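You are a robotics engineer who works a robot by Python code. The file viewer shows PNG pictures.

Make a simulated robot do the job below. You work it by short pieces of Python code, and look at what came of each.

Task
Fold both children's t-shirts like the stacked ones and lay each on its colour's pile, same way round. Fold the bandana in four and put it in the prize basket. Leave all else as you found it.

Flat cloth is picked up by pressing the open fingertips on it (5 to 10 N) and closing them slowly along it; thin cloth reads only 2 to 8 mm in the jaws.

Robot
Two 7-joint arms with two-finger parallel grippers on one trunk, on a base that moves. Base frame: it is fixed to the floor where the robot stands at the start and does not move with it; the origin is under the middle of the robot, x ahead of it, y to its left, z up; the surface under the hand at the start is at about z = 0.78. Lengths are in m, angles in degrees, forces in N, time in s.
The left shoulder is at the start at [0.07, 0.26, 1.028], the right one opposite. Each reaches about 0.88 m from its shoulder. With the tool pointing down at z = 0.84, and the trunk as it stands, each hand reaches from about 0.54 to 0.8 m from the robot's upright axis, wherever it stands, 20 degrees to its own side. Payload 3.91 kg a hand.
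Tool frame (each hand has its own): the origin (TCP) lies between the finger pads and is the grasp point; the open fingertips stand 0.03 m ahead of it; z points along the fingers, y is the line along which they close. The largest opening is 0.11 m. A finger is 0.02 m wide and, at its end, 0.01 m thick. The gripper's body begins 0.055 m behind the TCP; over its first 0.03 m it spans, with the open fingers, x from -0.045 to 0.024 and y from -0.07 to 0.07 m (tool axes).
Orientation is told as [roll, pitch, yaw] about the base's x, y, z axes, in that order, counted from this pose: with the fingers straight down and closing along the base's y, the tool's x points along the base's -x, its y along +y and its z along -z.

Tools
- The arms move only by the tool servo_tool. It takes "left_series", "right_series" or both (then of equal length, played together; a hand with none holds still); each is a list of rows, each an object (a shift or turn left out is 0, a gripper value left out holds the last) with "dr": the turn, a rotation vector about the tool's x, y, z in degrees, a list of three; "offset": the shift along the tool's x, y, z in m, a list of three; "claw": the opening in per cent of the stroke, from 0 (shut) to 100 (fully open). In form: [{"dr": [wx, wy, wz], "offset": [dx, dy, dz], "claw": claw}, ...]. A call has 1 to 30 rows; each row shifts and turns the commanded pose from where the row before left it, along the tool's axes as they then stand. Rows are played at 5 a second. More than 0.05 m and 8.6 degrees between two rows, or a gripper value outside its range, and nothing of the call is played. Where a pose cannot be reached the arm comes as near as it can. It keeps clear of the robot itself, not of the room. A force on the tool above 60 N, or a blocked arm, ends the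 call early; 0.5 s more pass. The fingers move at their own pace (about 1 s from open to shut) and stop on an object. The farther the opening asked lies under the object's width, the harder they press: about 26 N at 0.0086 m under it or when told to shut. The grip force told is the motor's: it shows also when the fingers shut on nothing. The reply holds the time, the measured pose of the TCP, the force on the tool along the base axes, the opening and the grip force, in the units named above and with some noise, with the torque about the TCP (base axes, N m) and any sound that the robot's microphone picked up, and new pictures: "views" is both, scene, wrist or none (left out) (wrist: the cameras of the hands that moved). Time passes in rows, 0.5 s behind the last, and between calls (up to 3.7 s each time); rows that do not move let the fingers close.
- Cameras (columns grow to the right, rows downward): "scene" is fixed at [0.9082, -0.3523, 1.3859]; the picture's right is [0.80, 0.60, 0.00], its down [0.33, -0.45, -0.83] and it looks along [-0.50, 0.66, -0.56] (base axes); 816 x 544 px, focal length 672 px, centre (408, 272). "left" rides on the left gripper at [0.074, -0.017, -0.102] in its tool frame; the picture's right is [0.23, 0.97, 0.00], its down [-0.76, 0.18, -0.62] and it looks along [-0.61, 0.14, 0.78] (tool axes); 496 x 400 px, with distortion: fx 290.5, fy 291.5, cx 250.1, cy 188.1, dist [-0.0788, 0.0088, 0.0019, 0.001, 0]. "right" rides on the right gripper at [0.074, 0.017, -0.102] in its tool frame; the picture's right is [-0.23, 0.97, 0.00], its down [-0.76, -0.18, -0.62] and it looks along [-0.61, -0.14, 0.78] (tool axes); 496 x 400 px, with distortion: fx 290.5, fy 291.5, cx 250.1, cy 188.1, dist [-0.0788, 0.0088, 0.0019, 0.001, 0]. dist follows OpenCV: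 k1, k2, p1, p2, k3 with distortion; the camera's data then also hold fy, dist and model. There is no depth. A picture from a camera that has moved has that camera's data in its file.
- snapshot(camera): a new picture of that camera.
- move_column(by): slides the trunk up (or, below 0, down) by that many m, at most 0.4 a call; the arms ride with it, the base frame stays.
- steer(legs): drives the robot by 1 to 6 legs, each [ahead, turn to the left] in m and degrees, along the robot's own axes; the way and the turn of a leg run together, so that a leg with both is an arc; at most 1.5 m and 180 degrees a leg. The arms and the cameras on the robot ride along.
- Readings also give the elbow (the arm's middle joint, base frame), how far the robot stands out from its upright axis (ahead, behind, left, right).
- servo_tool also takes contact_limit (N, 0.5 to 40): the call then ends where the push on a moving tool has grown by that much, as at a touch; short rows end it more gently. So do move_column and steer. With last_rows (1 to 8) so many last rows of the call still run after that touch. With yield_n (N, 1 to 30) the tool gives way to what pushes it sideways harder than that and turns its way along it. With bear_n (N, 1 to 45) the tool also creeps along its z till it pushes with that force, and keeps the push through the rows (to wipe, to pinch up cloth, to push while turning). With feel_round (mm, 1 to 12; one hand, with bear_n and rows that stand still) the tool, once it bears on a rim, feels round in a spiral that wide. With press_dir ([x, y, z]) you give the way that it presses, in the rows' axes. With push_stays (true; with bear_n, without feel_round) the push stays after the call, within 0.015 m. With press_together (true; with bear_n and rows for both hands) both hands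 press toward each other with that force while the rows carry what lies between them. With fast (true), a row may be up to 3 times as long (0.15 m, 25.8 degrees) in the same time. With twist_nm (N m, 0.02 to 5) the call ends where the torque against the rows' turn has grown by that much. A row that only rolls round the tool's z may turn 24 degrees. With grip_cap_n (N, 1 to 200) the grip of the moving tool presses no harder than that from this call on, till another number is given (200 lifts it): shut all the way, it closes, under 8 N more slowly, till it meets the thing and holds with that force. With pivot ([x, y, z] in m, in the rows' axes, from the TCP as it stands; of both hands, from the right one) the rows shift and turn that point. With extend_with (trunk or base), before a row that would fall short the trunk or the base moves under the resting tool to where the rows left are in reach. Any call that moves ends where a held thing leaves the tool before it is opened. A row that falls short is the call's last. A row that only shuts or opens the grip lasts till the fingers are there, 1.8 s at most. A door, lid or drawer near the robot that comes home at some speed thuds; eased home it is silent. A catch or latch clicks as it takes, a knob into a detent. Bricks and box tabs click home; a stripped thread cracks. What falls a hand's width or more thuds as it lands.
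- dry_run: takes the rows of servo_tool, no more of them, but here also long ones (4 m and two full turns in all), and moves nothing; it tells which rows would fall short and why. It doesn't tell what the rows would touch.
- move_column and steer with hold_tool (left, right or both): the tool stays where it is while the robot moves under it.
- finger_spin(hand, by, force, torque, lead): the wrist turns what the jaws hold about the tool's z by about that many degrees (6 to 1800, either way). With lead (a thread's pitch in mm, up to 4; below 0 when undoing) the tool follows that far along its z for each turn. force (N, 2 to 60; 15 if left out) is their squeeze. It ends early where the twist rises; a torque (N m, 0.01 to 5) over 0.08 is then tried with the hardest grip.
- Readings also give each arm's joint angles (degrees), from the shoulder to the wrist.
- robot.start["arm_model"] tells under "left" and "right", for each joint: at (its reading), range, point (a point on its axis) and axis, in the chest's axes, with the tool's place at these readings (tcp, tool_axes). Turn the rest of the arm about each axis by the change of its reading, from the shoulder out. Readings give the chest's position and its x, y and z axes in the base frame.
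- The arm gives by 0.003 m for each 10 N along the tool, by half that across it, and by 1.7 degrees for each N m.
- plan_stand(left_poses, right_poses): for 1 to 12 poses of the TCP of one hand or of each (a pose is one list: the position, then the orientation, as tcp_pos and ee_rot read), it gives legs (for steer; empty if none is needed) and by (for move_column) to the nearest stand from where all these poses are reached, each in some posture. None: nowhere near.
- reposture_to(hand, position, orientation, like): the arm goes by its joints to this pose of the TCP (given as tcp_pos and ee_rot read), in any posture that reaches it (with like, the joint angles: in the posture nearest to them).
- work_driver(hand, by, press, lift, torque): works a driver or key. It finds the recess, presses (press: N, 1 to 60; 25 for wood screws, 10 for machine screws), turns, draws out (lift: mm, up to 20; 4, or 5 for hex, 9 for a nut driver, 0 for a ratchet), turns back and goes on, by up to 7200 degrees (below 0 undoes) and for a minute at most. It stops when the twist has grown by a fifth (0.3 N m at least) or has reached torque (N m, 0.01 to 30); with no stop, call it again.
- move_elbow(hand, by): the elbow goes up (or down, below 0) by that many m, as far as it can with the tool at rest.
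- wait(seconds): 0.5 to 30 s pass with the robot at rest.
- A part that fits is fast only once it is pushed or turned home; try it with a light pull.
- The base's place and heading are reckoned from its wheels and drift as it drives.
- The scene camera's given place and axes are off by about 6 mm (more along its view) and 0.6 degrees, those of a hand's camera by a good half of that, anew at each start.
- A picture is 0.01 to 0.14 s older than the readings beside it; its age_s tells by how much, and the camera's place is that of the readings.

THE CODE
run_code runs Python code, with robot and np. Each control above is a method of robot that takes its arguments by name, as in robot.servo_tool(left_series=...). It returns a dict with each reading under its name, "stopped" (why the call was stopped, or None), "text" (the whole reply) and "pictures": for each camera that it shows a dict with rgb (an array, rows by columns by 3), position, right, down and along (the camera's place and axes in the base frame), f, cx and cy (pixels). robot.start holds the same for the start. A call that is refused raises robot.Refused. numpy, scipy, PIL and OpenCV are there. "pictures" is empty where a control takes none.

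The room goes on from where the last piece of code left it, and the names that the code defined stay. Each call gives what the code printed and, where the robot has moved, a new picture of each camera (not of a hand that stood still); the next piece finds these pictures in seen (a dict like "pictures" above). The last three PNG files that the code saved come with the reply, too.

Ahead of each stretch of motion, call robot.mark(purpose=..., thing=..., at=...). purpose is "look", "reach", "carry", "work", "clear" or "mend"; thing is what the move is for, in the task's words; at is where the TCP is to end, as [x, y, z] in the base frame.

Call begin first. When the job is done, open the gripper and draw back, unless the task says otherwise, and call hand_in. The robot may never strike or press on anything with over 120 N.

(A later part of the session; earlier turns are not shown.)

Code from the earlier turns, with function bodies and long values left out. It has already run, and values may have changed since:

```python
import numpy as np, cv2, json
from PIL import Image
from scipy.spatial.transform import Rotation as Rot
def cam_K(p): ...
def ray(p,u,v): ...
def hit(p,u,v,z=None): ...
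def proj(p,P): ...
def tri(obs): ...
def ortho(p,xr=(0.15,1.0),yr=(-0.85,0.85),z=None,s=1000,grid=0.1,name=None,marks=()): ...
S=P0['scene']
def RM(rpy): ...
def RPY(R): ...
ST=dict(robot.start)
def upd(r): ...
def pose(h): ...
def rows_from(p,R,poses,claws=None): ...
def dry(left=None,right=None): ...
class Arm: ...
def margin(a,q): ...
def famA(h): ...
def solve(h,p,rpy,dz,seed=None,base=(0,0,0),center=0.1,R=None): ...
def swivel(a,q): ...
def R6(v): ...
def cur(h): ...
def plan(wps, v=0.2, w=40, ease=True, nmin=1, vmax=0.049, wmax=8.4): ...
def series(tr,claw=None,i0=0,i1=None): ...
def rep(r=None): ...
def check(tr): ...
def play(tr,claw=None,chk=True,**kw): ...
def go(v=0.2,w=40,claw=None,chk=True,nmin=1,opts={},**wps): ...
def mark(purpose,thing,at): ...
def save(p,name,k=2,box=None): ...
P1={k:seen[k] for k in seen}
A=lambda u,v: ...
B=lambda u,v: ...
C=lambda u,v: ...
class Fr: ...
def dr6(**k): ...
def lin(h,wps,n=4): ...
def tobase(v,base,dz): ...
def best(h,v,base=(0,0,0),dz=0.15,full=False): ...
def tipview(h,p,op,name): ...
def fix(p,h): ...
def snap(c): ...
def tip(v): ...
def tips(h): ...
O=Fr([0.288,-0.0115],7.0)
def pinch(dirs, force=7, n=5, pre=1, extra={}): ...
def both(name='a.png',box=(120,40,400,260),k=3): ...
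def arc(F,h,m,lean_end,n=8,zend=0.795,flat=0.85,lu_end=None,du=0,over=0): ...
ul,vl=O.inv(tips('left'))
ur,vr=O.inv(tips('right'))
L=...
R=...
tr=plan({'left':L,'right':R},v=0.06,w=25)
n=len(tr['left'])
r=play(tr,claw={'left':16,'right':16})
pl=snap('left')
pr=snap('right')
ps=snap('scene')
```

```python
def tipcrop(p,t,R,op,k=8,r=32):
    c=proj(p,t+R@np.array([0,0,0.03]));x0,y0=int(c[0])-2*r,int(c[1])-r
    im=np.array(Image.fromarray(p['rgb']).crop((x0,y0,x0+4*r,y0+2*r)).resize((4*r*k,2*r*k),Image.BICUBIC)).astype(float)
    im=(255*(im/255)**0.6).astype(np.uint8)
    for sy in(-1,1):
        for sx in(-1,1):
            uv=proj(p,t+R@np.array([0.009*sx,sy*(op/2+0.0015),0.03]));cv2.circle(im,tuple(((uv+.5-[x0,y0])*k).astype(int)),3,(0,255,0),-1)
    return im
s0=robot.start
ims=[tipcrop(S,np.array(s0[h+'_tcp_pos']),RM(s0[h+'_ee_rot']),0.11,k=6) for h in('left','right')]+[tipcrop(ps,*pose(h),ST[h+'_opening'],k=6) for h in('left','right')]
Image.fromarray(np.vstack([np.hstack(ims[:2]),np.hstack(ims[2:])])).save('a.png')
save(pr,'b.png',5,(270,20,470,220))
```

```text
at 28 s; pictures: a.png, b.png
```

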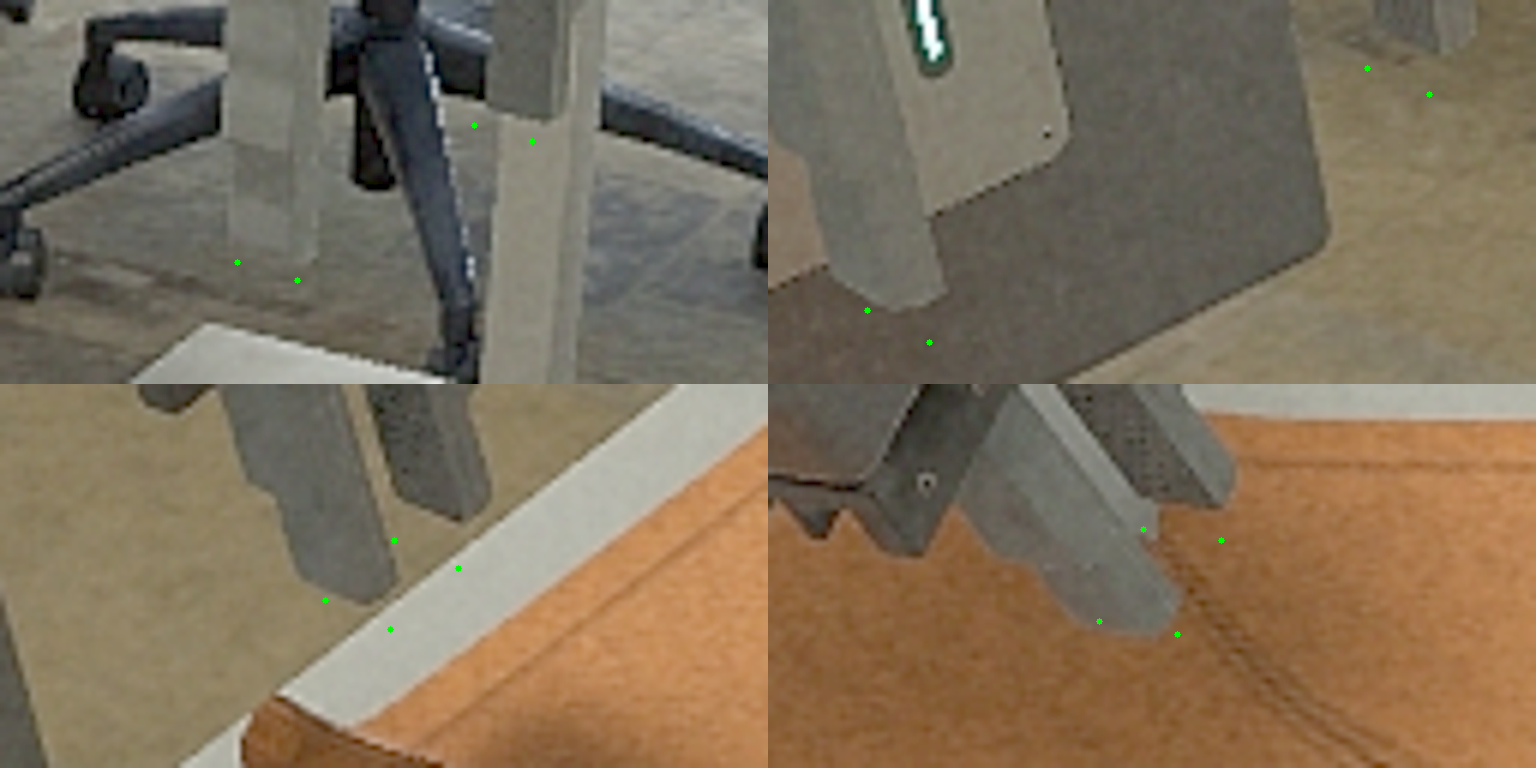

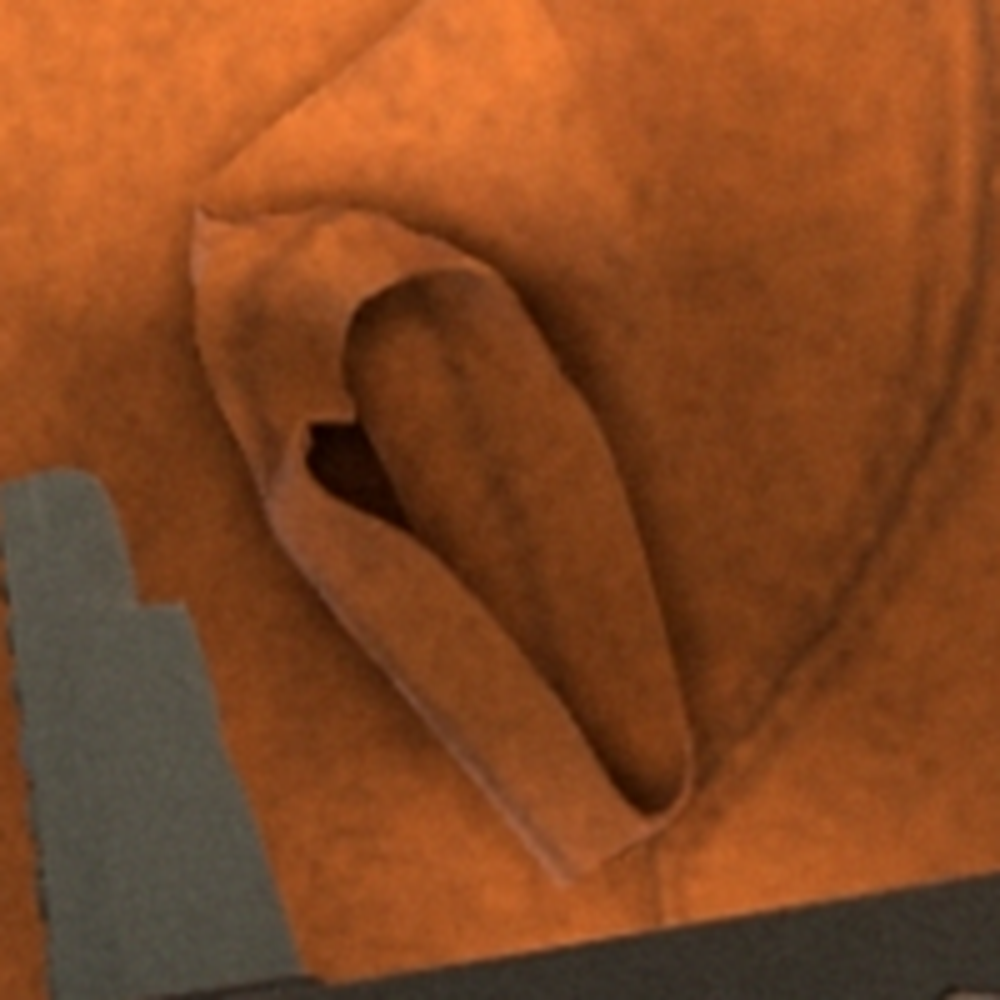

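```python
from scipy.optimize import least_squares
def farfinger(t,R,op):
    c=[t+R@np.array([0,sy*(op/2+0.0015),0.03]) for sy in(-1,1)];return max(c,key=lambda a:a[1])
CAL=[]
for X,d in ((farfinger(np.array(s0['left_tcp_pos']),RM(s0['left_ee_rot']),0.11),(3.3,-3.7)),(farfinger(np.array(s0['right_tcp_pos']),RM(s0['right_ee_rot']),0.11),(1.5,-6.6)),(farfinger(*pose('left'),0.0172),(0.3,-7.7)),(farfinger(*pose('right'),0.0179),(0.2,-5.3))):
    CAL.append((X,proj(S,X)+d,1.0))
CAL+=[(np.array([0.309,-0.177,0.783]),np.array([74,461.]),2),(np.array([0.268,0.154,0.783]),np.array([266,308.]),2),(hit(pl,43,85.5,0.783),np.array([281,300.]),1.5)]
f1=fix(P1['left'],'left');f1r=fix(P1['right'],'right')
CAL+=[(hit(f1,73.5,61.5,0.783),np.array([424,347.]),2),(hit(f1,30,158.5,0.783),np.array([521,491.]),2.5),(hit(pr,130.5,97,0.785),np.array([511.5,345.5]),2.5)]
def adj(p,x):
    q=dict(p);Rm=Rot.from_rotvec(x[3:],degrees=True).as_matrix()
    q['position']=p['position']+x[:3]
    for k in('right','down','along'):q[k]=Rm@p[k]
    return q
def fitscene():
    f=lambda x:np.r_[np.concatenate([(proj(adj(S,x),X)-uv)/w for X,uv,w in CAL]),x[:3]/0.007,x[3:]/0.5]
    s=least_squares(f,np.zeros(6));return s.x
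XS=fitscene();print(XS)
for X,uv,w in CAL: print(X.round(3),(proj(adj(S,XS),X)-uv).round(1))
_fix=fix
def fix(p,h): return adj(p,XS) if h=='scene' else _fix(p,h)
ps=snap('scene')
Bq=lambda u,v:(pr,270+u/5-.5,20+v/5-.5);Cq=lambda u,v:(ps,140+u/3.5-.5,280+v/3.5-.5)
for n,a,b in (('a corner',(568,885),(765,490)),('b corner',(198,210),(1080,528)),('notch',(310,425),(970,492)),('backedge',(600,420),(915,585))): print(n,tri([Bq(*a),Cq(*b)]))
print('hem edge',tri([(pl,257,161),Cq(170,257)]))
for n,uv in dict(hemL=(281,300),bL=(512,345),shL=(520,421),nL=(521,484),pitR=(355,433),foldtop=(425,544),foldmid=(290,481),foldlow=(190,417)).items(): print(n,hit(ps,*uv,0.783).round(3))
```

```text
[ 0.00196771  0.00013775 -0.00280602  0.02736133 -0.41684821  0.48652598]
[0.404 0.544 0.982] [-0.3 -0.3]
[0.316 0.075 1.01 ] [ 0.2 -0.4]
[0.321 0.026 0.861] [0.4 0.7]
[0.584 0.128 0.874] [-0.   0.3]
[ 0.309 -0.177  0.783] [-1.8  0.8]
[0.268 0.154 0.783] [ 1. -1.]
[0.271 0.18  0.783] [ 0.6 -0.6]
[0.508 0.217 0.783] [-0.3  3.3]
[0.725 0.101 0.783] [ 0.7 -4.7]
[0.596 0.296 0.785] [-2.  -0.5]
a corner (array([0.53242241, 0.05286612, 0.80269862]), [0.0008382546577095723, 0.0008382546577096249])
b corner (array([0.62063573, 0.11093677, 0.7923617 ]), [0.00010737555627954736, 0.00010737555627956231])
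notch (array([0.59258678, 0.09015137, 0.80858776]), [0.0017667100121964016, 0.001766710012196114])
backedge (array([0.59381924, 0.05633222, 0.79521019]), [9.345309040783953e-05, 9.345309040767163e-05])
hem edge (array([0.28690239, 0.00270381, 0.80836318]), [0.0005233419114812043, 0.0005233419114812045])
hemL [0.272 0.179 0.783]
bL [0.598 0.3   0.783]
shL [0.676 0.183 0.783]
nL [0.723 0.103 0.783]
pitR [0.532 0.048 0.783]
foldtop [ 0.683 -0.019  0.783]
foldmid [ 0.521 -0.047  0.783]
foldlow [ 0.358 -0.054  0.783]
at 28 s; pictures: none, as the robot has not moved
```

```python
O=Fr([0.286,0.0136],4.8)
for hd in (8,12,16):
    b=(0,0,hd)
    print(hd,[best('right',tip(O.P(0.017,0.138,z)),b) for z in(0.783,0.85)],best('right',tip(O.P(0.017,-0.02,0.783)),b),best('left',tip(O.P(0.331,0.225,0.783)),b),best('left',tip(O.P(0.331,-0.01,0.8,lu=20,lv=10)),b),best('left',tip(O.P(0.31,0.02,0.783,lu=5)),b))
L=[[0.37,0.12,0.92,-180,0,0],[0.5,0.06,0.92,-195,0,0]];R=[[0.53,-0.09,0.92,-180,5,5],[0.38,-0.2,0.91,-195,0,0]]
mark('reach','orange t-shirt, raised cuff and hem edge',R[-1])
r=go(v=0.2,left=L,right=R,claw={'left':0,'right':0});rep(r)
r=upd(robot.steer(legs=[[0,21]]));rep(r)
```

```text
8 [1, 1] 16 22 2 11
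12 [2, 3] 13 23 1 4
16 [5, 6] 9 18 -12 -10
left [   0.5      0.059    0.92  -195.4     -0.316   -0.017] F [-0.3, 0.1, -0.4] op 0.0 g 19.7 q [113.4, 14.9, -125.9, 110.5, -55.0, 11.8, -4.0]
right [   0.381   -0.202    0.909 -194.899    0.367    0.213] F [0.4, 0.4, -0.1] op 0.0 g 20.5 q [105.1, 18.8, -112.0, 126.2, -67.9, 1.4, 20.5]
t 30.5 base [-0.0012, -0.0009, -9.4] chest [0.0004, -0.0, 1.1785] stopped None
  > left joints allow a turn about the tool's z of: [170.0, -180.0]
  > right joints allow a turn about the tool's z of: [150.0, -190.0]
left [   0.442    0.24     0.92  -173.5     -0.187   -0.122] F [0.1, -0.1, -0.2] op 0.0 g 20.3 q [113.4, 15.0, -125.8, 110.7, -55.0, 11.6, -3.8]
right [   0.428   -0.048    0.909 -173.099    0.163    0.322] F [0.0, -0.4, -0.2] op 0.0 g 20.5 q [105.0, 18.8, -112.0, 126.2, -67.9, 1.4, 20.4]
t 32.2 base [0.0026, -0.0014, 12.3] chest [0.0006, -0.0012, 1.1785] stopped None
at 32 s; pictures: scene, right, left
```

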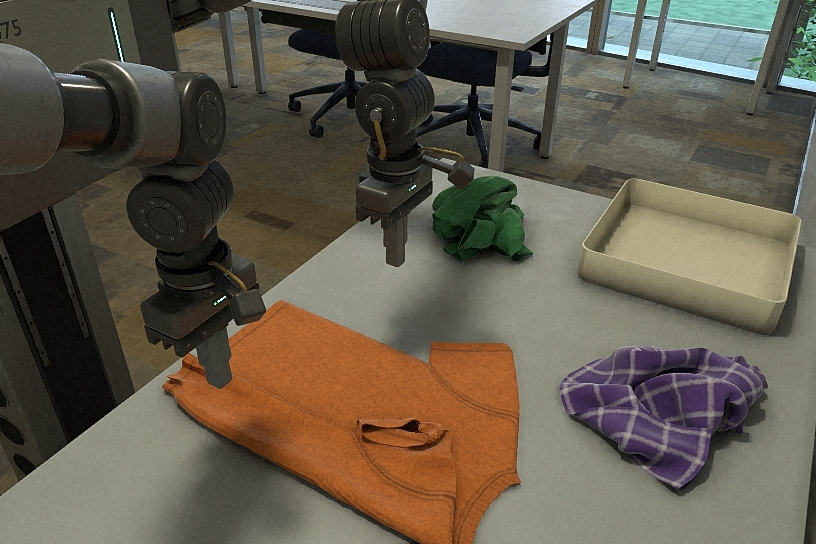

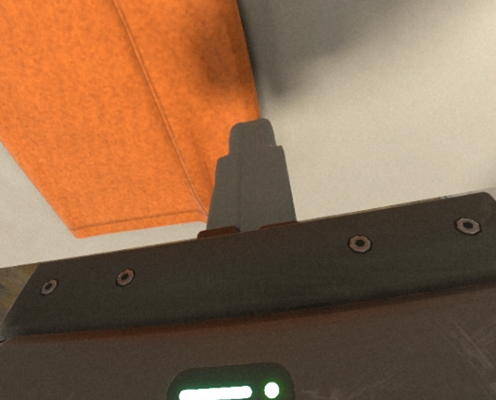

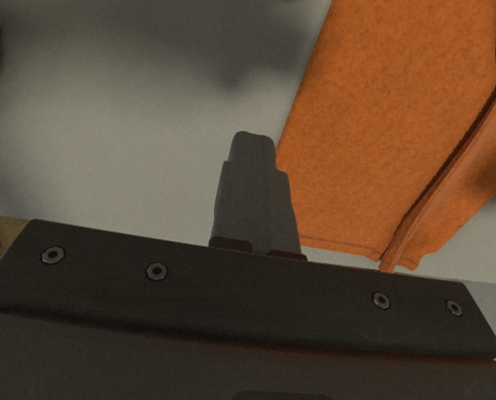

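```python
pr=fix(seen['right'],'right');print('hemL',hit(pr,77,238,0.783))
def spread(dirs,ops,force=4,n=6,pre=3):
    kw={}
    for h,d in dirs.items():
        t,R=pose(h);y=R[:,1].copy();y[2]=0;y/=np.linalg.norm(y);op0=ST[h+'_opening']
        sh=R.T@(y*np.sign(y[:2]@d))*(ops[h]-op0)/2*np.linalg.norm(d)
        kw[h+'_series']=[{}]*pre+[{'offset':[float(x) for x in sh/n],'claw':float((op0+(ops[h]-op0)*(k+1)/n)/0.0011)} for k in range(n)]+[{}]
    return upd(robot.servo_tool(bear_n=force,**kw))
a=np.array([0.613,0.043,0.792,-145,8,-4]);b=np.array([0.307,-0.032,0.794,-175,0,0]);up=np.array([0,0,0.05,0,0,0])
mark('mend','orange t-shirt, smooth cuff and hem edge',tip(a))
r=go(v=0.15,left=[tip(a+up),tip(a)],right=[tip(b+up),tip(b)]);rep(r)
r=spread({'left':np.array([-0.57,0.82]),'right':O.v},{'left':0.085,'right':0.06});rep(r)
```

```text
hemL [0.26535544 0.18583072 0.783     ]
left [   0.608    0.045    0.822 -145.015    8.276   -3.952] F [0.1, 0.4, 0.6] op 0.0 g 19.4 q [89.6, -19.3, -122.3, 46.1, -57.3, 16.3, 5.5]
right [   0.306   -0.031    0.824 -175.1      0.108   -0.091] F [0.8, 0.6, -0.1] op 0.0 g 20.6 q [91.7, 2.1, -117.5, 136.6, -69.3, -18.4, 48.2]
t 35.0 base [0.0026, -0.0014, 12.2] chest [0.0001, -0.0001, 1.1789] stopped None
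  > left joints allow a turn about the tool's z of: [200.0, -230.0]
  > right joints allow a turn about the tool's z of: [120.0, -220.0]
left [   0.585    0.08     0.82  -145.106    8.122   -3.581] F [1.6, -1.3, 8.9] op 0.0847 g 0.0 q [91.0, -10.8, -118.8, 61.1, -57.6, 8.8, 9.0]
right [   0.303   -0.002    0.822 -175.2      0.116   -0.191] F [0.2, -0.1, 0.0] op 0.0604 g 0.1 q [91.3, -1.7, -115.8, 132.1, -69.5, -15.9, 48.1]
t 37.4 base [0.0026, -0.0014, 12.2] chest [-0.0004, -0.0003, 1.1788] stopped None
  > left joints allow a turn about the tool's z of: [200.0, -190.0]
  > right joints allow a turn about the tool's z of: [120.0, -220.0]
at 37 s; pictures: scene, right, left
```

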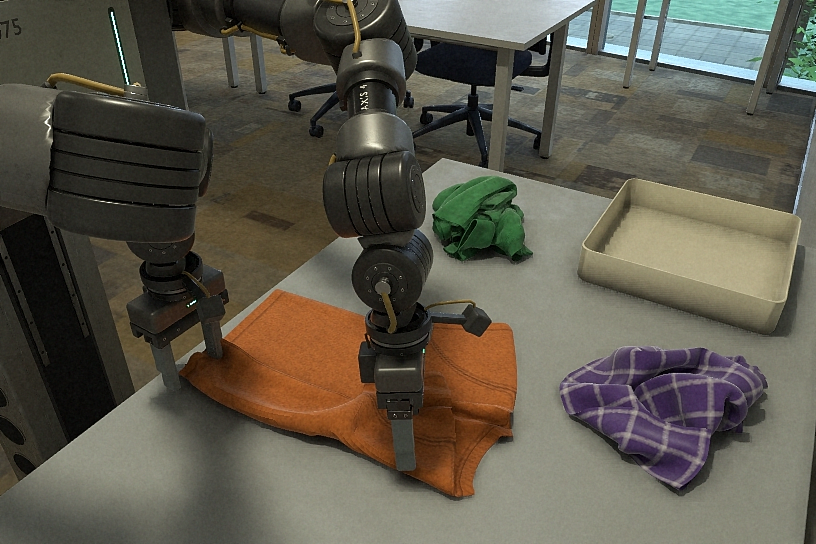

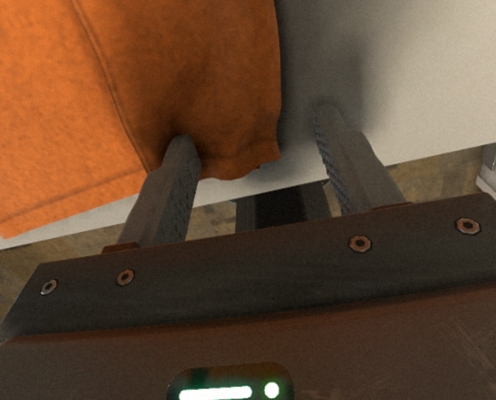

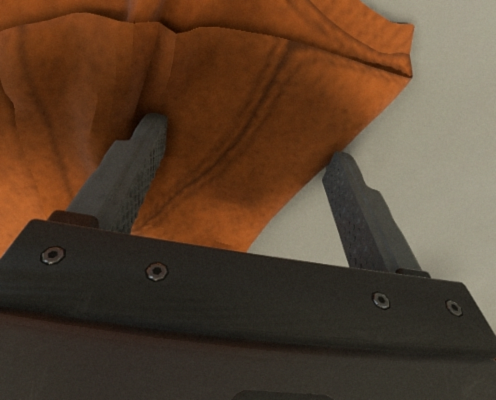

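```python
a=cur('left');b=cur('right')
L=[a+[0,0,0.05,0,0,0],[0.66,0.2,1.0,-175,20,0]];R=[b+[0,0,0.05,0,0,0],[0.40,-0.05,0.98,-175,10,0]]
mark('mend','orange t-shirt, lift clear',L[-1])
r=go(v=0.15,left=L,right=R);rep(r)
pl=snap('left');pr=snap('right');ps=snap('scene')
ortho(ps,xr=(0.2,0.8),yr=(-0.1,0.45),z=0.787,s=1800,grid=0.05,name='b.png')
ortho(pl,xr=(0.35,0.8),yr=(-0.1,0.45),z=0.787,s=1800,grid=0.05,name='a.png')
save(ps,'c.png',3.5,(140,270,540,534))
```

```text
left [   0.661    0.202    0.995 -174.801   19.924   -0.404] F [0.1, -0.2, 1.1] op 0.0853 g 0.0 q [110.8, 0.7, -122.6, 66.8, -55.6, 15.1, -26.0]
right [   0.401   -0.05     0.98  -174.87    10.031    0.106] F [0.3, 0.2, 0.2] op 0.0604 g 0.1 q [117.8, 14.4, -108.3, 139.8, -69.8, 2.2, 39.8]
t 39.8 base [0.0026, -0.0014, 12.2] chest [0.0003, 0.0001, 1.178] stopped None
  > left joints allow a turn about the tool's z of: [160.0, -220.0]
  > right joints allow a turn about the tool's z of: [130.0, -210.0]
at 40 s; pictures: scene, right, left, b.png, a.png, c.png
```

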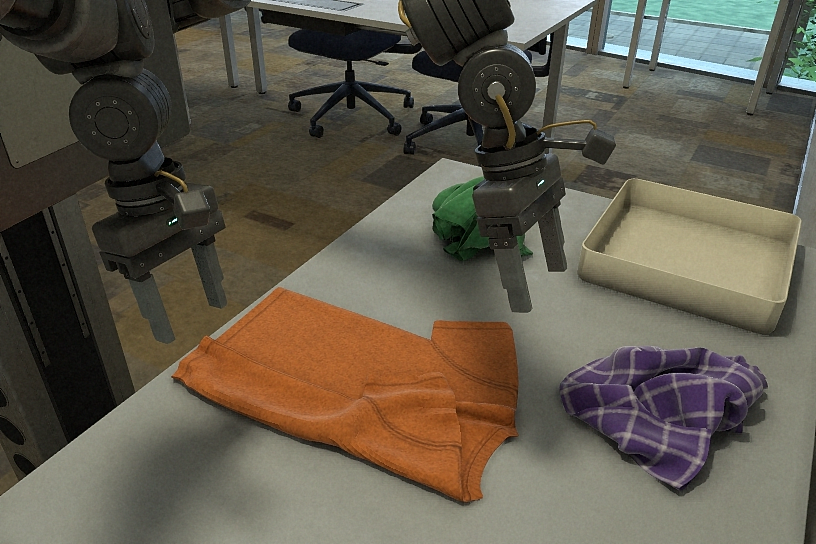

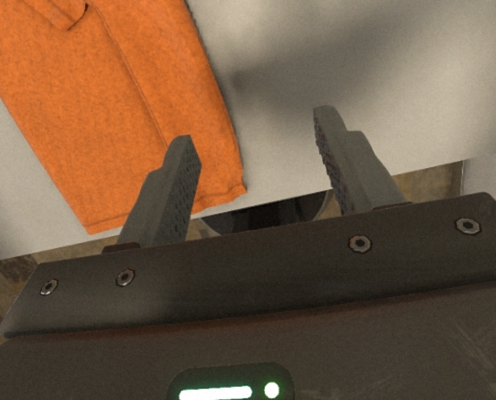

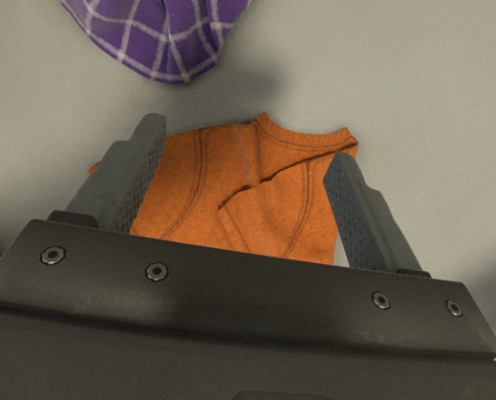

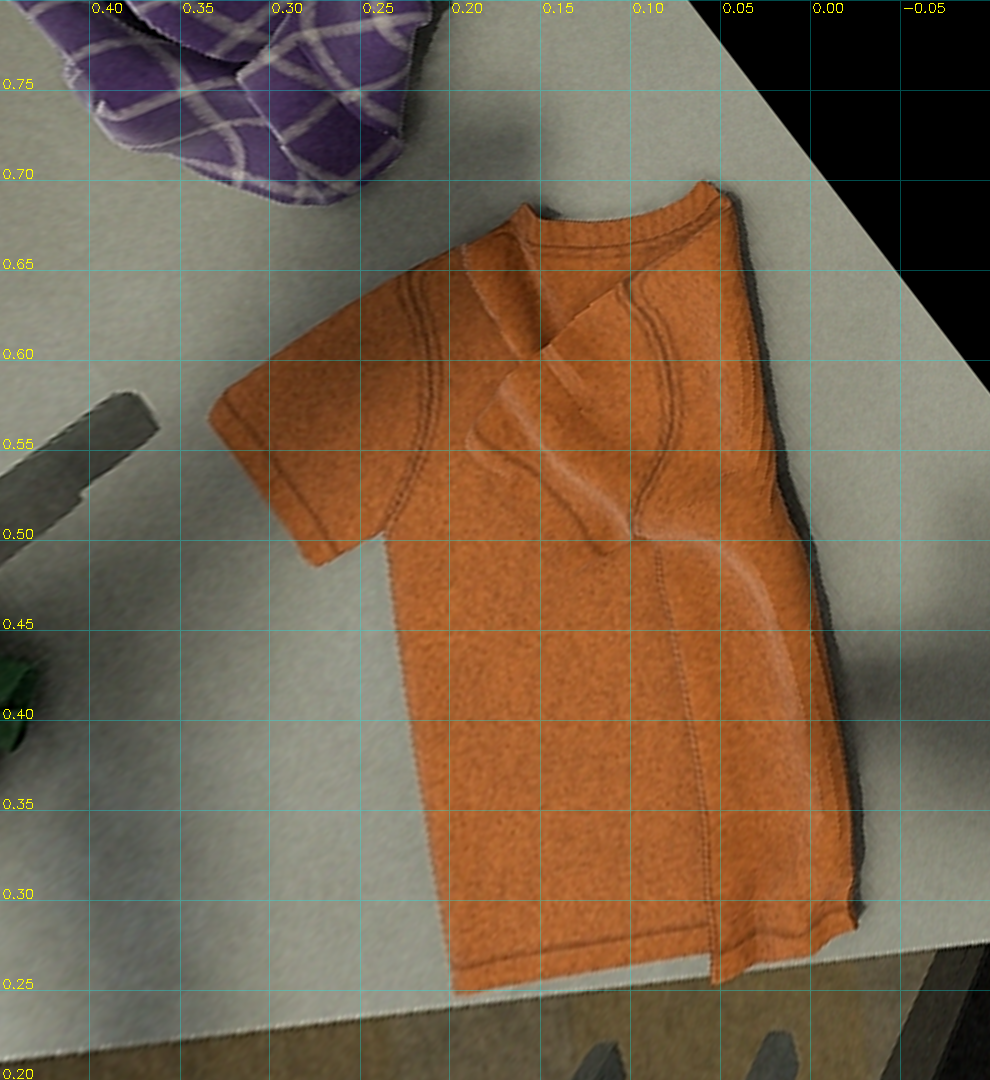

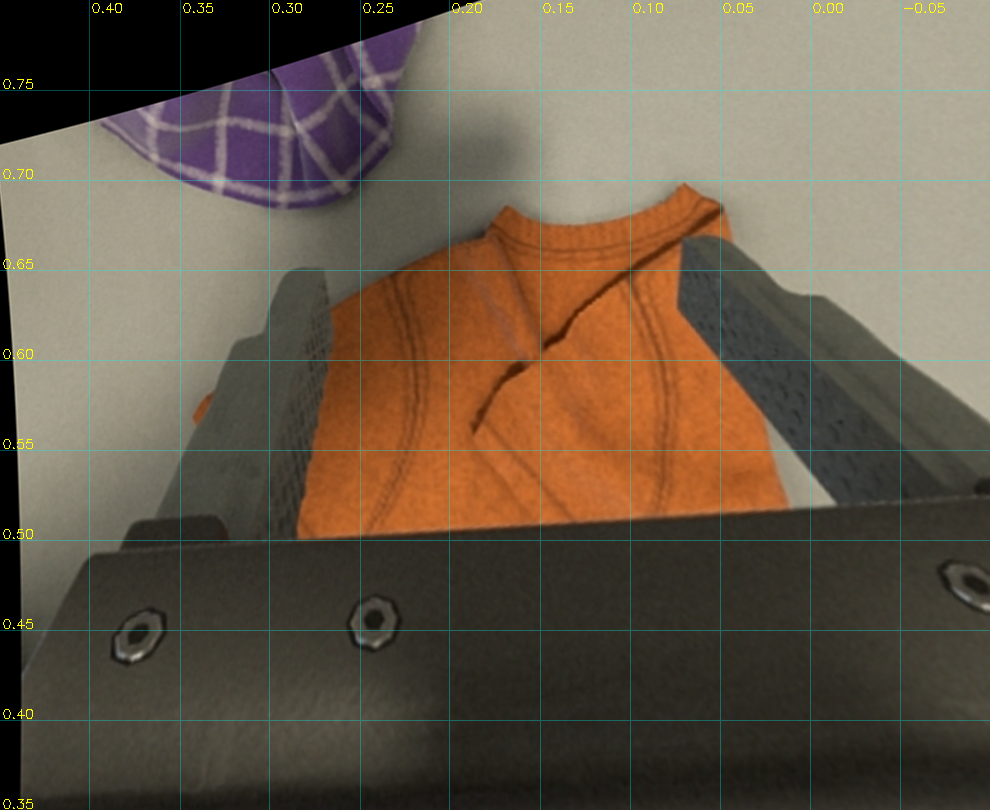

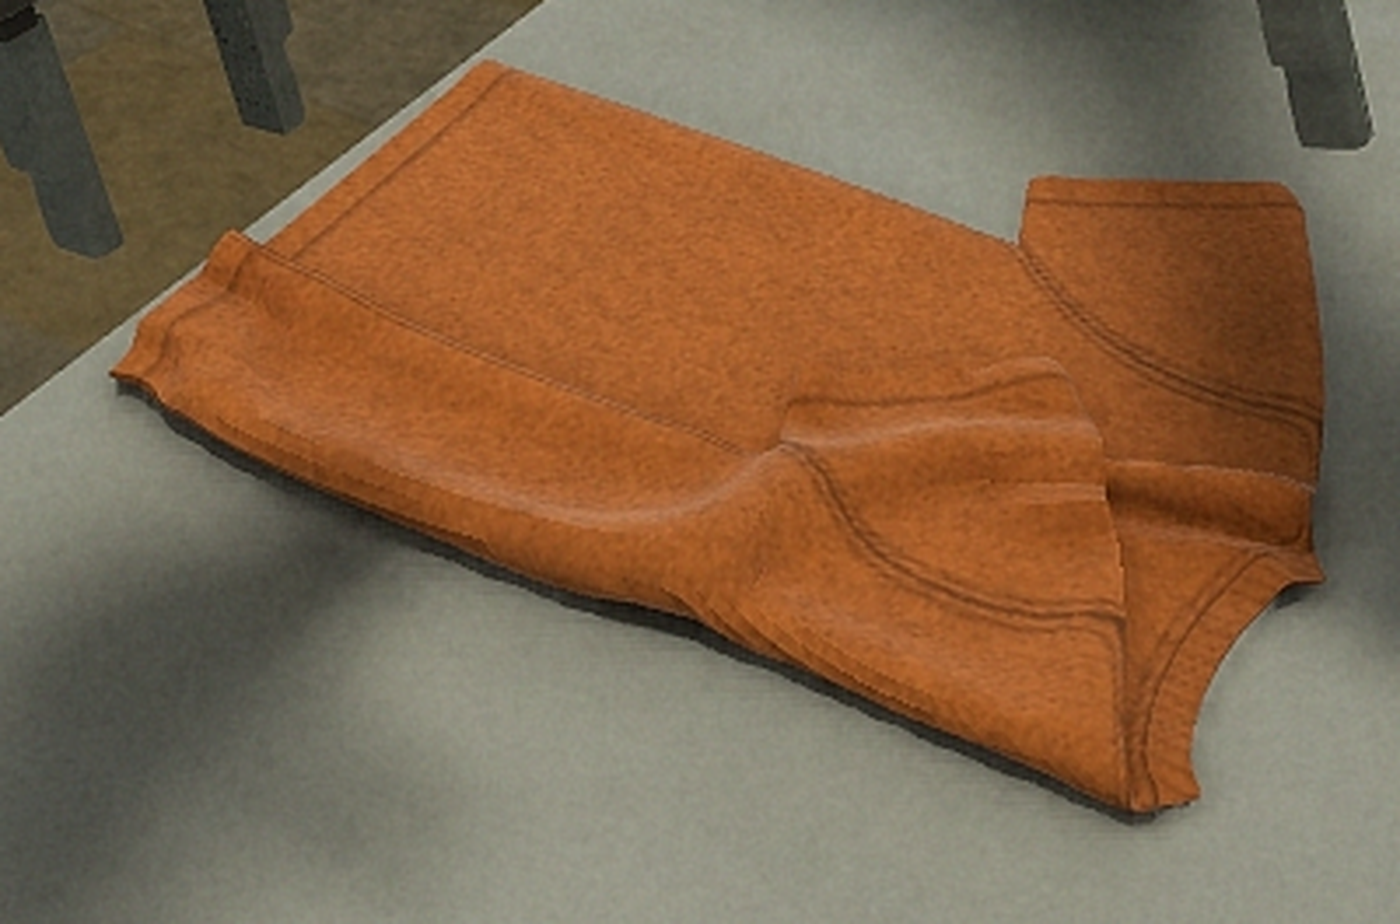

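```python
DRIFT=np.zeros(3)
def drifted(p,d):
    q=dict(p);Rm=Rot.from_euler('z',d[2],degrees=True).as_matrix()
    q['position']=Rm@p['position']+[d[0],d[1],0]
    for k in('right','down','along'):q[k]=Rm@p[k]
    return q
def fix(p,h): return drifted(adj(p,XS),DRIFT) if h=='scene' else _fix(p,h)
def fitdrift(pairs):
    global DRIFT
    base=adj(S,XS)
    f=lambda d:np.r_[np.concatenate([(proj(drifted(base,d),X)-np.array(uv))/1.5 for X,uv in pairs]),(d-DRIFT)/[0.006,0.006,1.0]]
    s=least_squares(f,DRIFT);DRIFT=s.x;print('drift',DRIFT.round(4),'res px',(s.fun[:-3]*1.5).round(1))
fitdrift([(hit(pl,264,112.5,0.785),(518.5,435)),(hit(pl,346,127,0.785),(482,498)),(hit(pr,87.5,234,0.783),(279.5,287)),(hit(pr,247,190,0.785),(171.5,377))])
ps=snap('scene')
ims=[tipcrop(ps,*pose(h),ST[h+'_opening'],k=6) for h in('left','right')]
Image.fromarray(np.hstack(ims)).save('a.png')
save(pl,'b.png',7,(170,100,370,270))
save(ps,'c.png',7,(330,350,530,510))
```

```text
drift [-0.0006  0.0031  0.3614] res px [-0.2  0.3 -0.1 -0.8  1.7 -1.9 -0.9  1.7]
at 40 s; pictures: a.png, b.png, c.png
```

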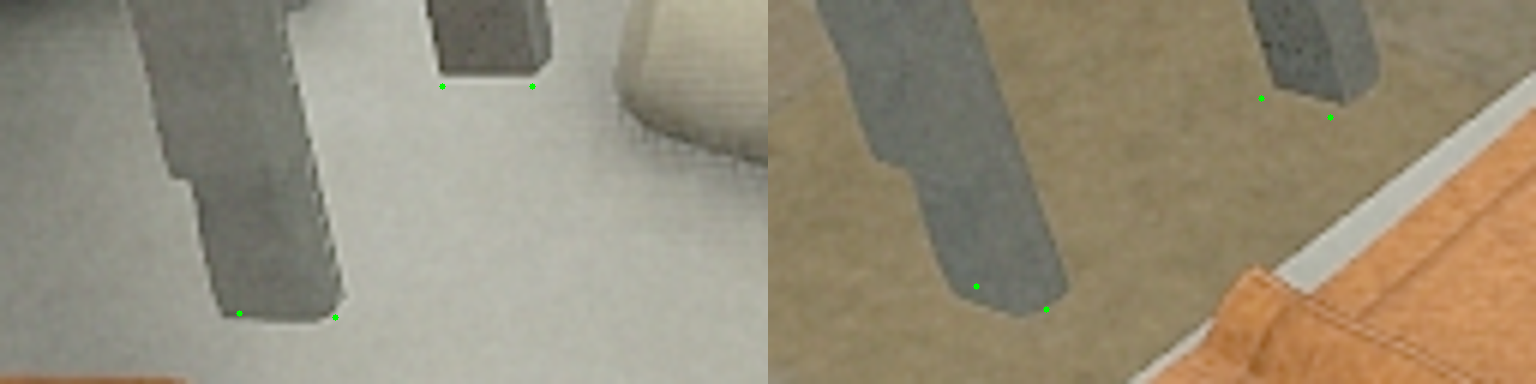

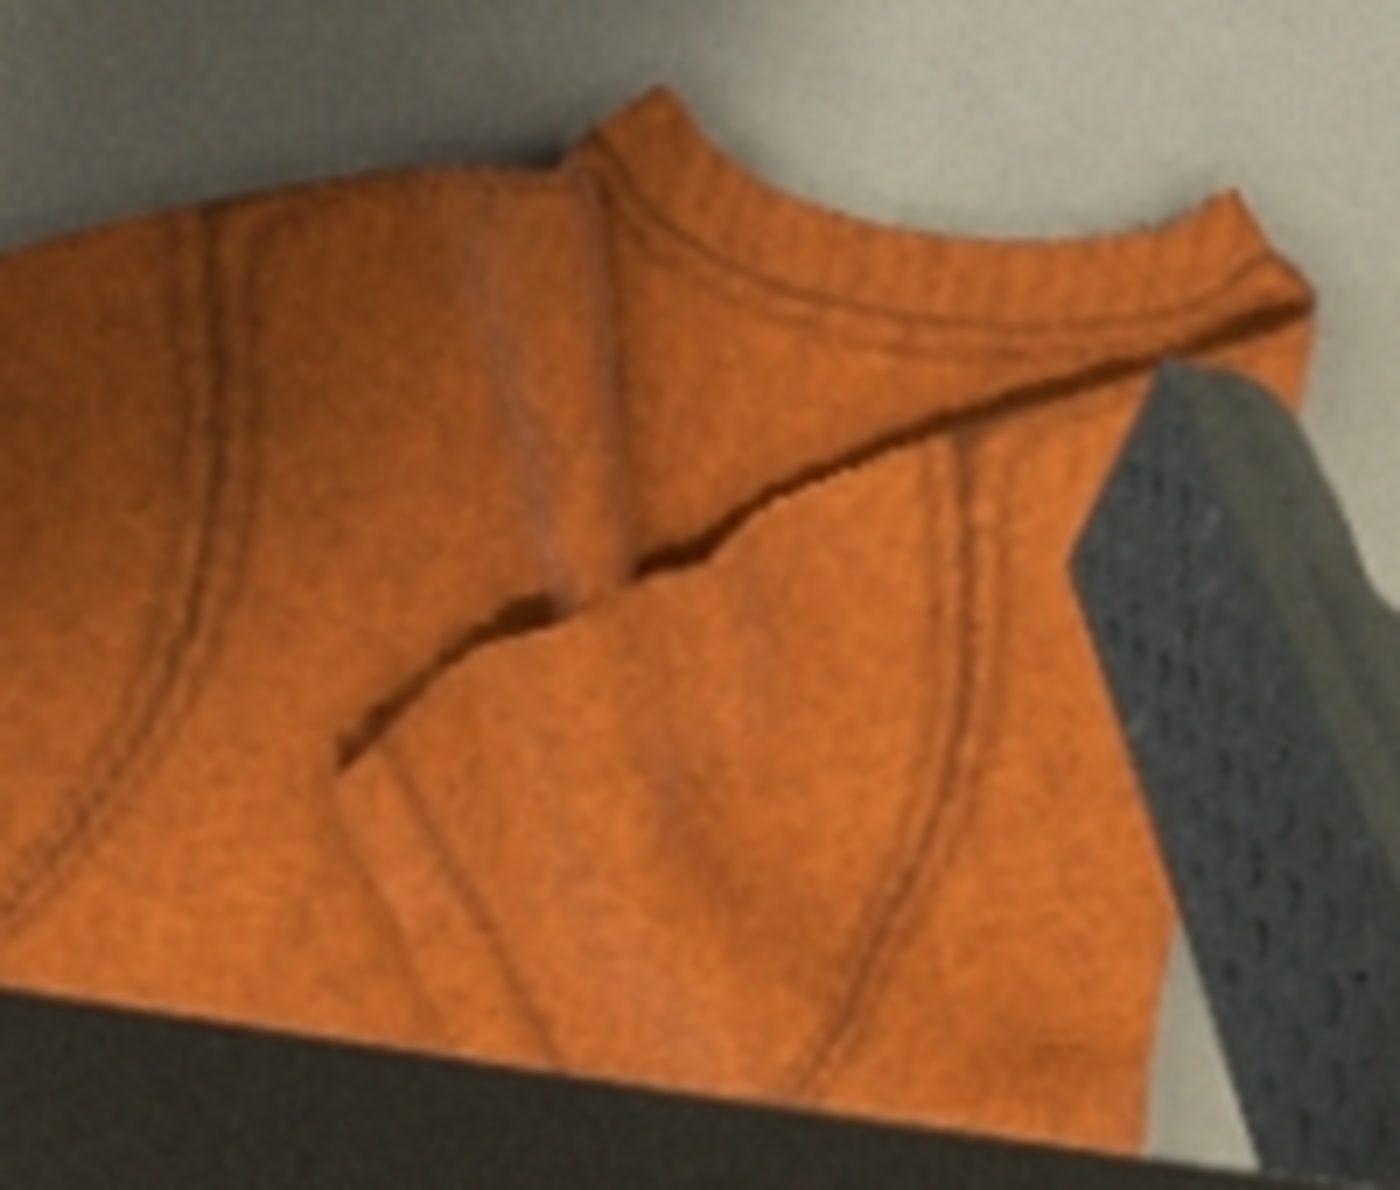

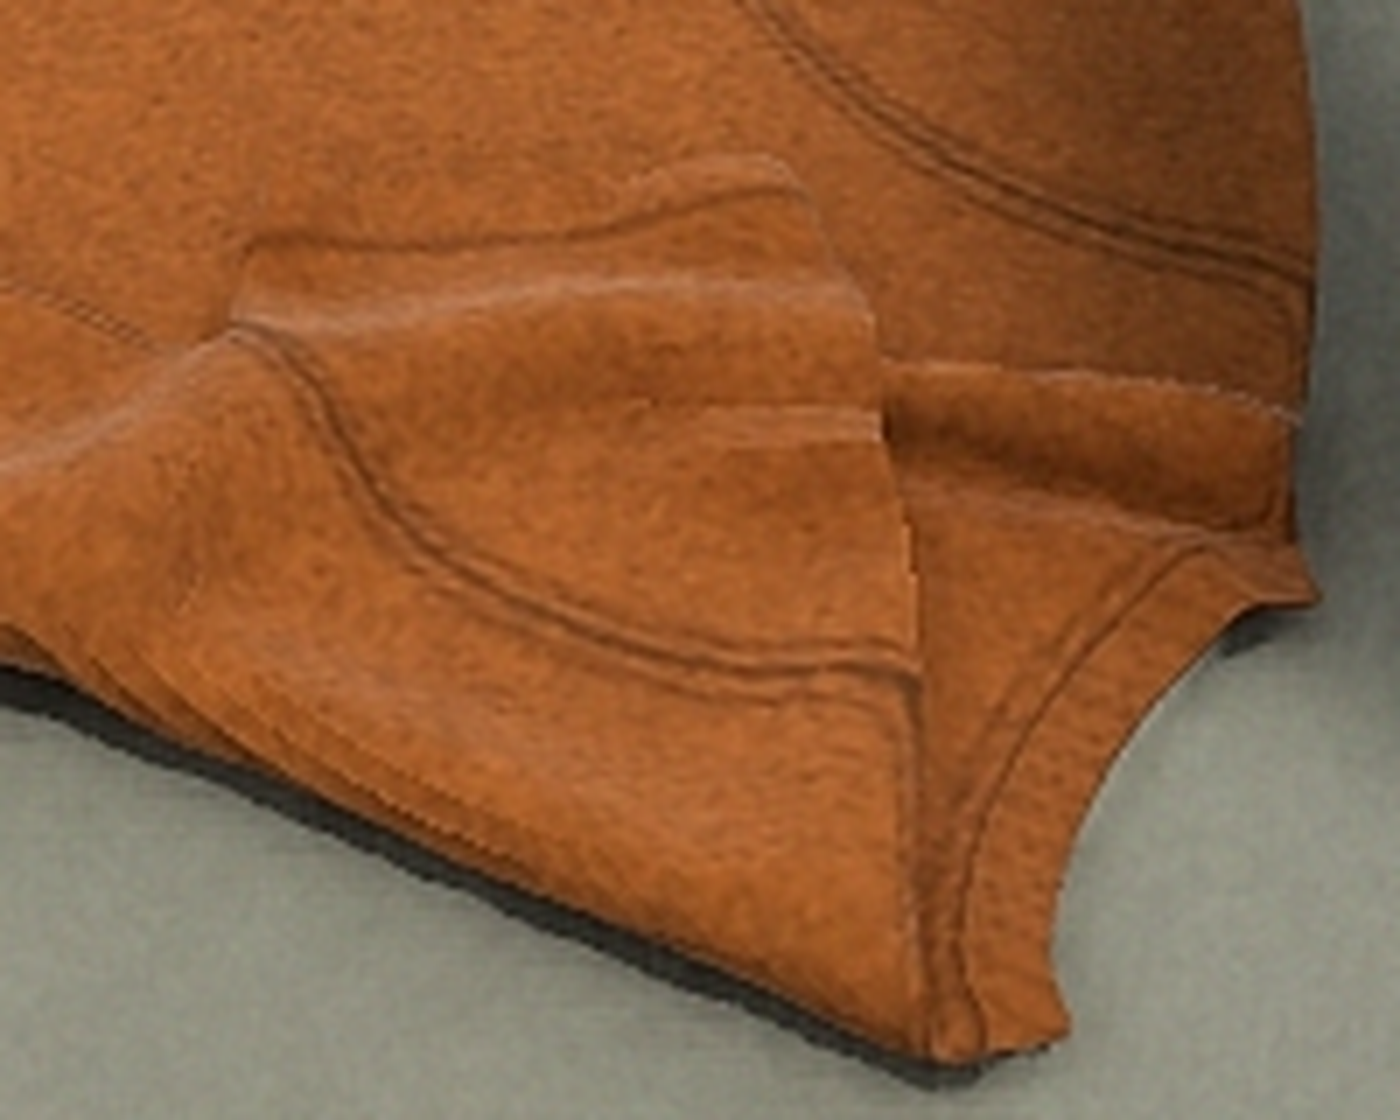

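```python
base=ps
pairs=[(hit(pl,264,112.5,0.785),(518.5,435)),(hit(pl,346,127,0.785),(482,498)),(hit(pr,87.5,234,0.783),(279.5,287)),(hit(pr,247,190,0.785),(171.5,377))]
for h,d in(('left',(0,-1.8)),('right',(2.3,-2.2))):
    X=farfinger(*pose(h),ST[h+'_opening']);pairs+=[(X,proj(ps,X)+d)]*3
fitdrift(pairs);ps=snap('scene')
Bq=lambda u,v:(pl,170+u/7-.5,100+v/7-.5);Cq=lambda u,v:(ps,330+u/7-.5,350+v/7-.5)
for n,a,b in (('tip',(338,772),(775,160)),('ridge',(480,650),(865,300)),('seam',(960,432),(920,670)),('neckL',(660,87),(1322,600)),('shL',(205,210),(1315,285)),('foldtop',(1315,300),(935,1060))): print(n,tri([Bq(*a),Cq(*b)]))
for z in(0.785,0.795,0.805): print(z,hit(ps,206.5,335.5,z))
print(hit(ps,279.5,287,0.783),hit(ps,171.5,377,0.784))
save(pr,'a.png',5,(60,100,280,260))
```

```text
drift [0.     0.0013 0.3181] res px [ 0.2 -1.2  0.5 -2.6  2.2 -2.7  0.1  0.7  0.3  0.7  0.3  0.7  0.3  0.7 -1.1  1.1 -1.1  1.1 -1.1  1.1]
tip (array([0.55989502, 0.1877234 , 0.79514195]), [0.001990601860877163, 0.0019906018608770765])
ridge (array([0.58914048, 0.17060708, 0.79273647]), [0.0005047175944846939, 0.0005047175944849493])
seam (array([0.64650435, 0.10411601, 0.79537374]), [0.0006149576024267975, 0.0006149576024268809])
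neckL (array([0.68511569, 0.16789657, 0.78271935]), [0.0002295474315436621, 0.00022954743154375448])
shL (array([0.64603221, 0.23290463, 0.78236168]), [0.00010001990914931259, 0.00010001990914946176])
foldtop (array([0.68564319, 0.04861423, 0.78715852]), [0.0005839694844230643, 0.0005839694844230724])
0.785 [0.25225776 0.05859885 0.785     ]
0.795 [0.26329255 0.05183741 0.795     ]
0.805 [0.27432734 0.04507597 0.805     ]
[0.24427707 0.20362051 0.783     ] [ 0.28307156 -0.02190372  0.784     ]
at 40 s; pictures: a.png
```

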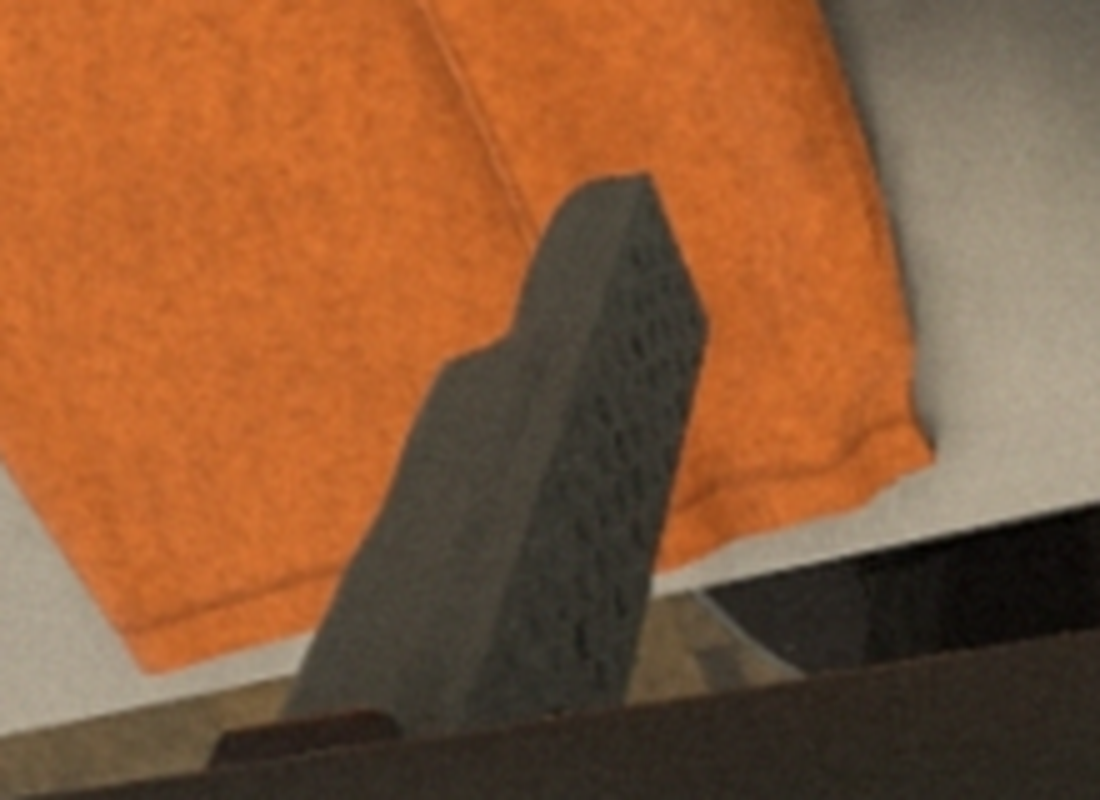

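```python
O=Fr([0.2673,0.038],7.9)
O2=Fr(O(0.035,-0.06),6.5)
for hd in (0,3,6,9):
    b=(0.0026,-0.0014,hd)
    print(hd,'grasp',best('right',tip([0.278,0.04,0.785,-172,0,0]),b),best('left',tip([0.562,0.177,0.785,-180,0,0]),b),
      'out',[best('left',tip(O2.P(0.335,-0.171,0.897,lu=lu,lv=lv)),b) for lu,lv in((15,-25),(20,-35),(25,-40))],best('right',tip(O2.P(0.012,-0.12,0.825)),b),
      'leftfold',best('right',tip(O2.P(0.017,0.138,0.783)),b),best('right',tip(O2.P(0.017,0.06,0.8,lv=35)),b),best('left',tip(O2.P(0.331,0.225,0.783)),b),[best('left',tip(O2.P(0.331,-0.02,0.8,lu=20,lv=lv)),b) for lv in(0,15,30)])
```

```text
0 grasp 4 23 out [12, 21, 25] 7 leftfold 1 19 22 [16, 1, -35]
3 grasp 6 23 out [6, 17, 21] 5 leftfold 1 17 22 [12, 3, -42]
6 grasp 8 23 out [-2, 12, 16] 2 leftfold 2 14 22 [7, 2, -19]
9 grasp 9 22 out [-51, 7, 12] -3 leftfold 4 12 23 [2, -9, -32]
at 40 s; pictures: none, as the robot has not moved
```

```python
a=np.array([0.562,0.177,0.785,-180,0,0]);b=np.array([0.279,0.042,0.785,-172,0,0]);up=np.array([0,0,0.05,0,0,0])
mark('mend','orange t-shirt, lay the right flap anew',tip(a))
r=upd(robot.steer(legs=[[0,-8.5]]))
r=go(v=0.18,left=[tip(a+up)],right=[tip(b+up)],claw={'left':36,'right':32});rep(r)
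pl=snap('left');pr=snap('right');ps=snap('scene')
ortho(pl,xr=(0.46,0.66),yr=(0.05,0.3),z=0.793,s=3500,grid=0.02,name='a.png')
ortho(pr,xr=(0.2,0.36),yr=(-0.05,0.22),z=0.795,s=3500,grid=0.02,name='b.png')
```

```text
left [   0.562    0.178    0.864 -180.2      0.1     -0.   ] F [0.3, 0.1, 0.1] op 0.0398 g 0.0 q [101.5, 11.7, -123.6, 85.0, -59.7, 13.7, -20.3]
right [   0.278    0.043    0.865 -171.8     -0.085   -0.113] F [0.6, 0.2, 0.0] op 0.0354 g 0.0 q [99.8, -15.3, -110.0, 124.4, -66.1, -4.3, 42.6]
t 43.3 base [0.0028, 0.0036, 4.0] chest [0.0002, -0.0002, 1.1779] stopped None
  > left joints allow a turn about the tool's z of: [160.0, -200.0]
  > right joints allow a turn about the tool's z of: [130.0, -210.0]
at 43 s; pictures: scene, right, left, a.png, b.png
```

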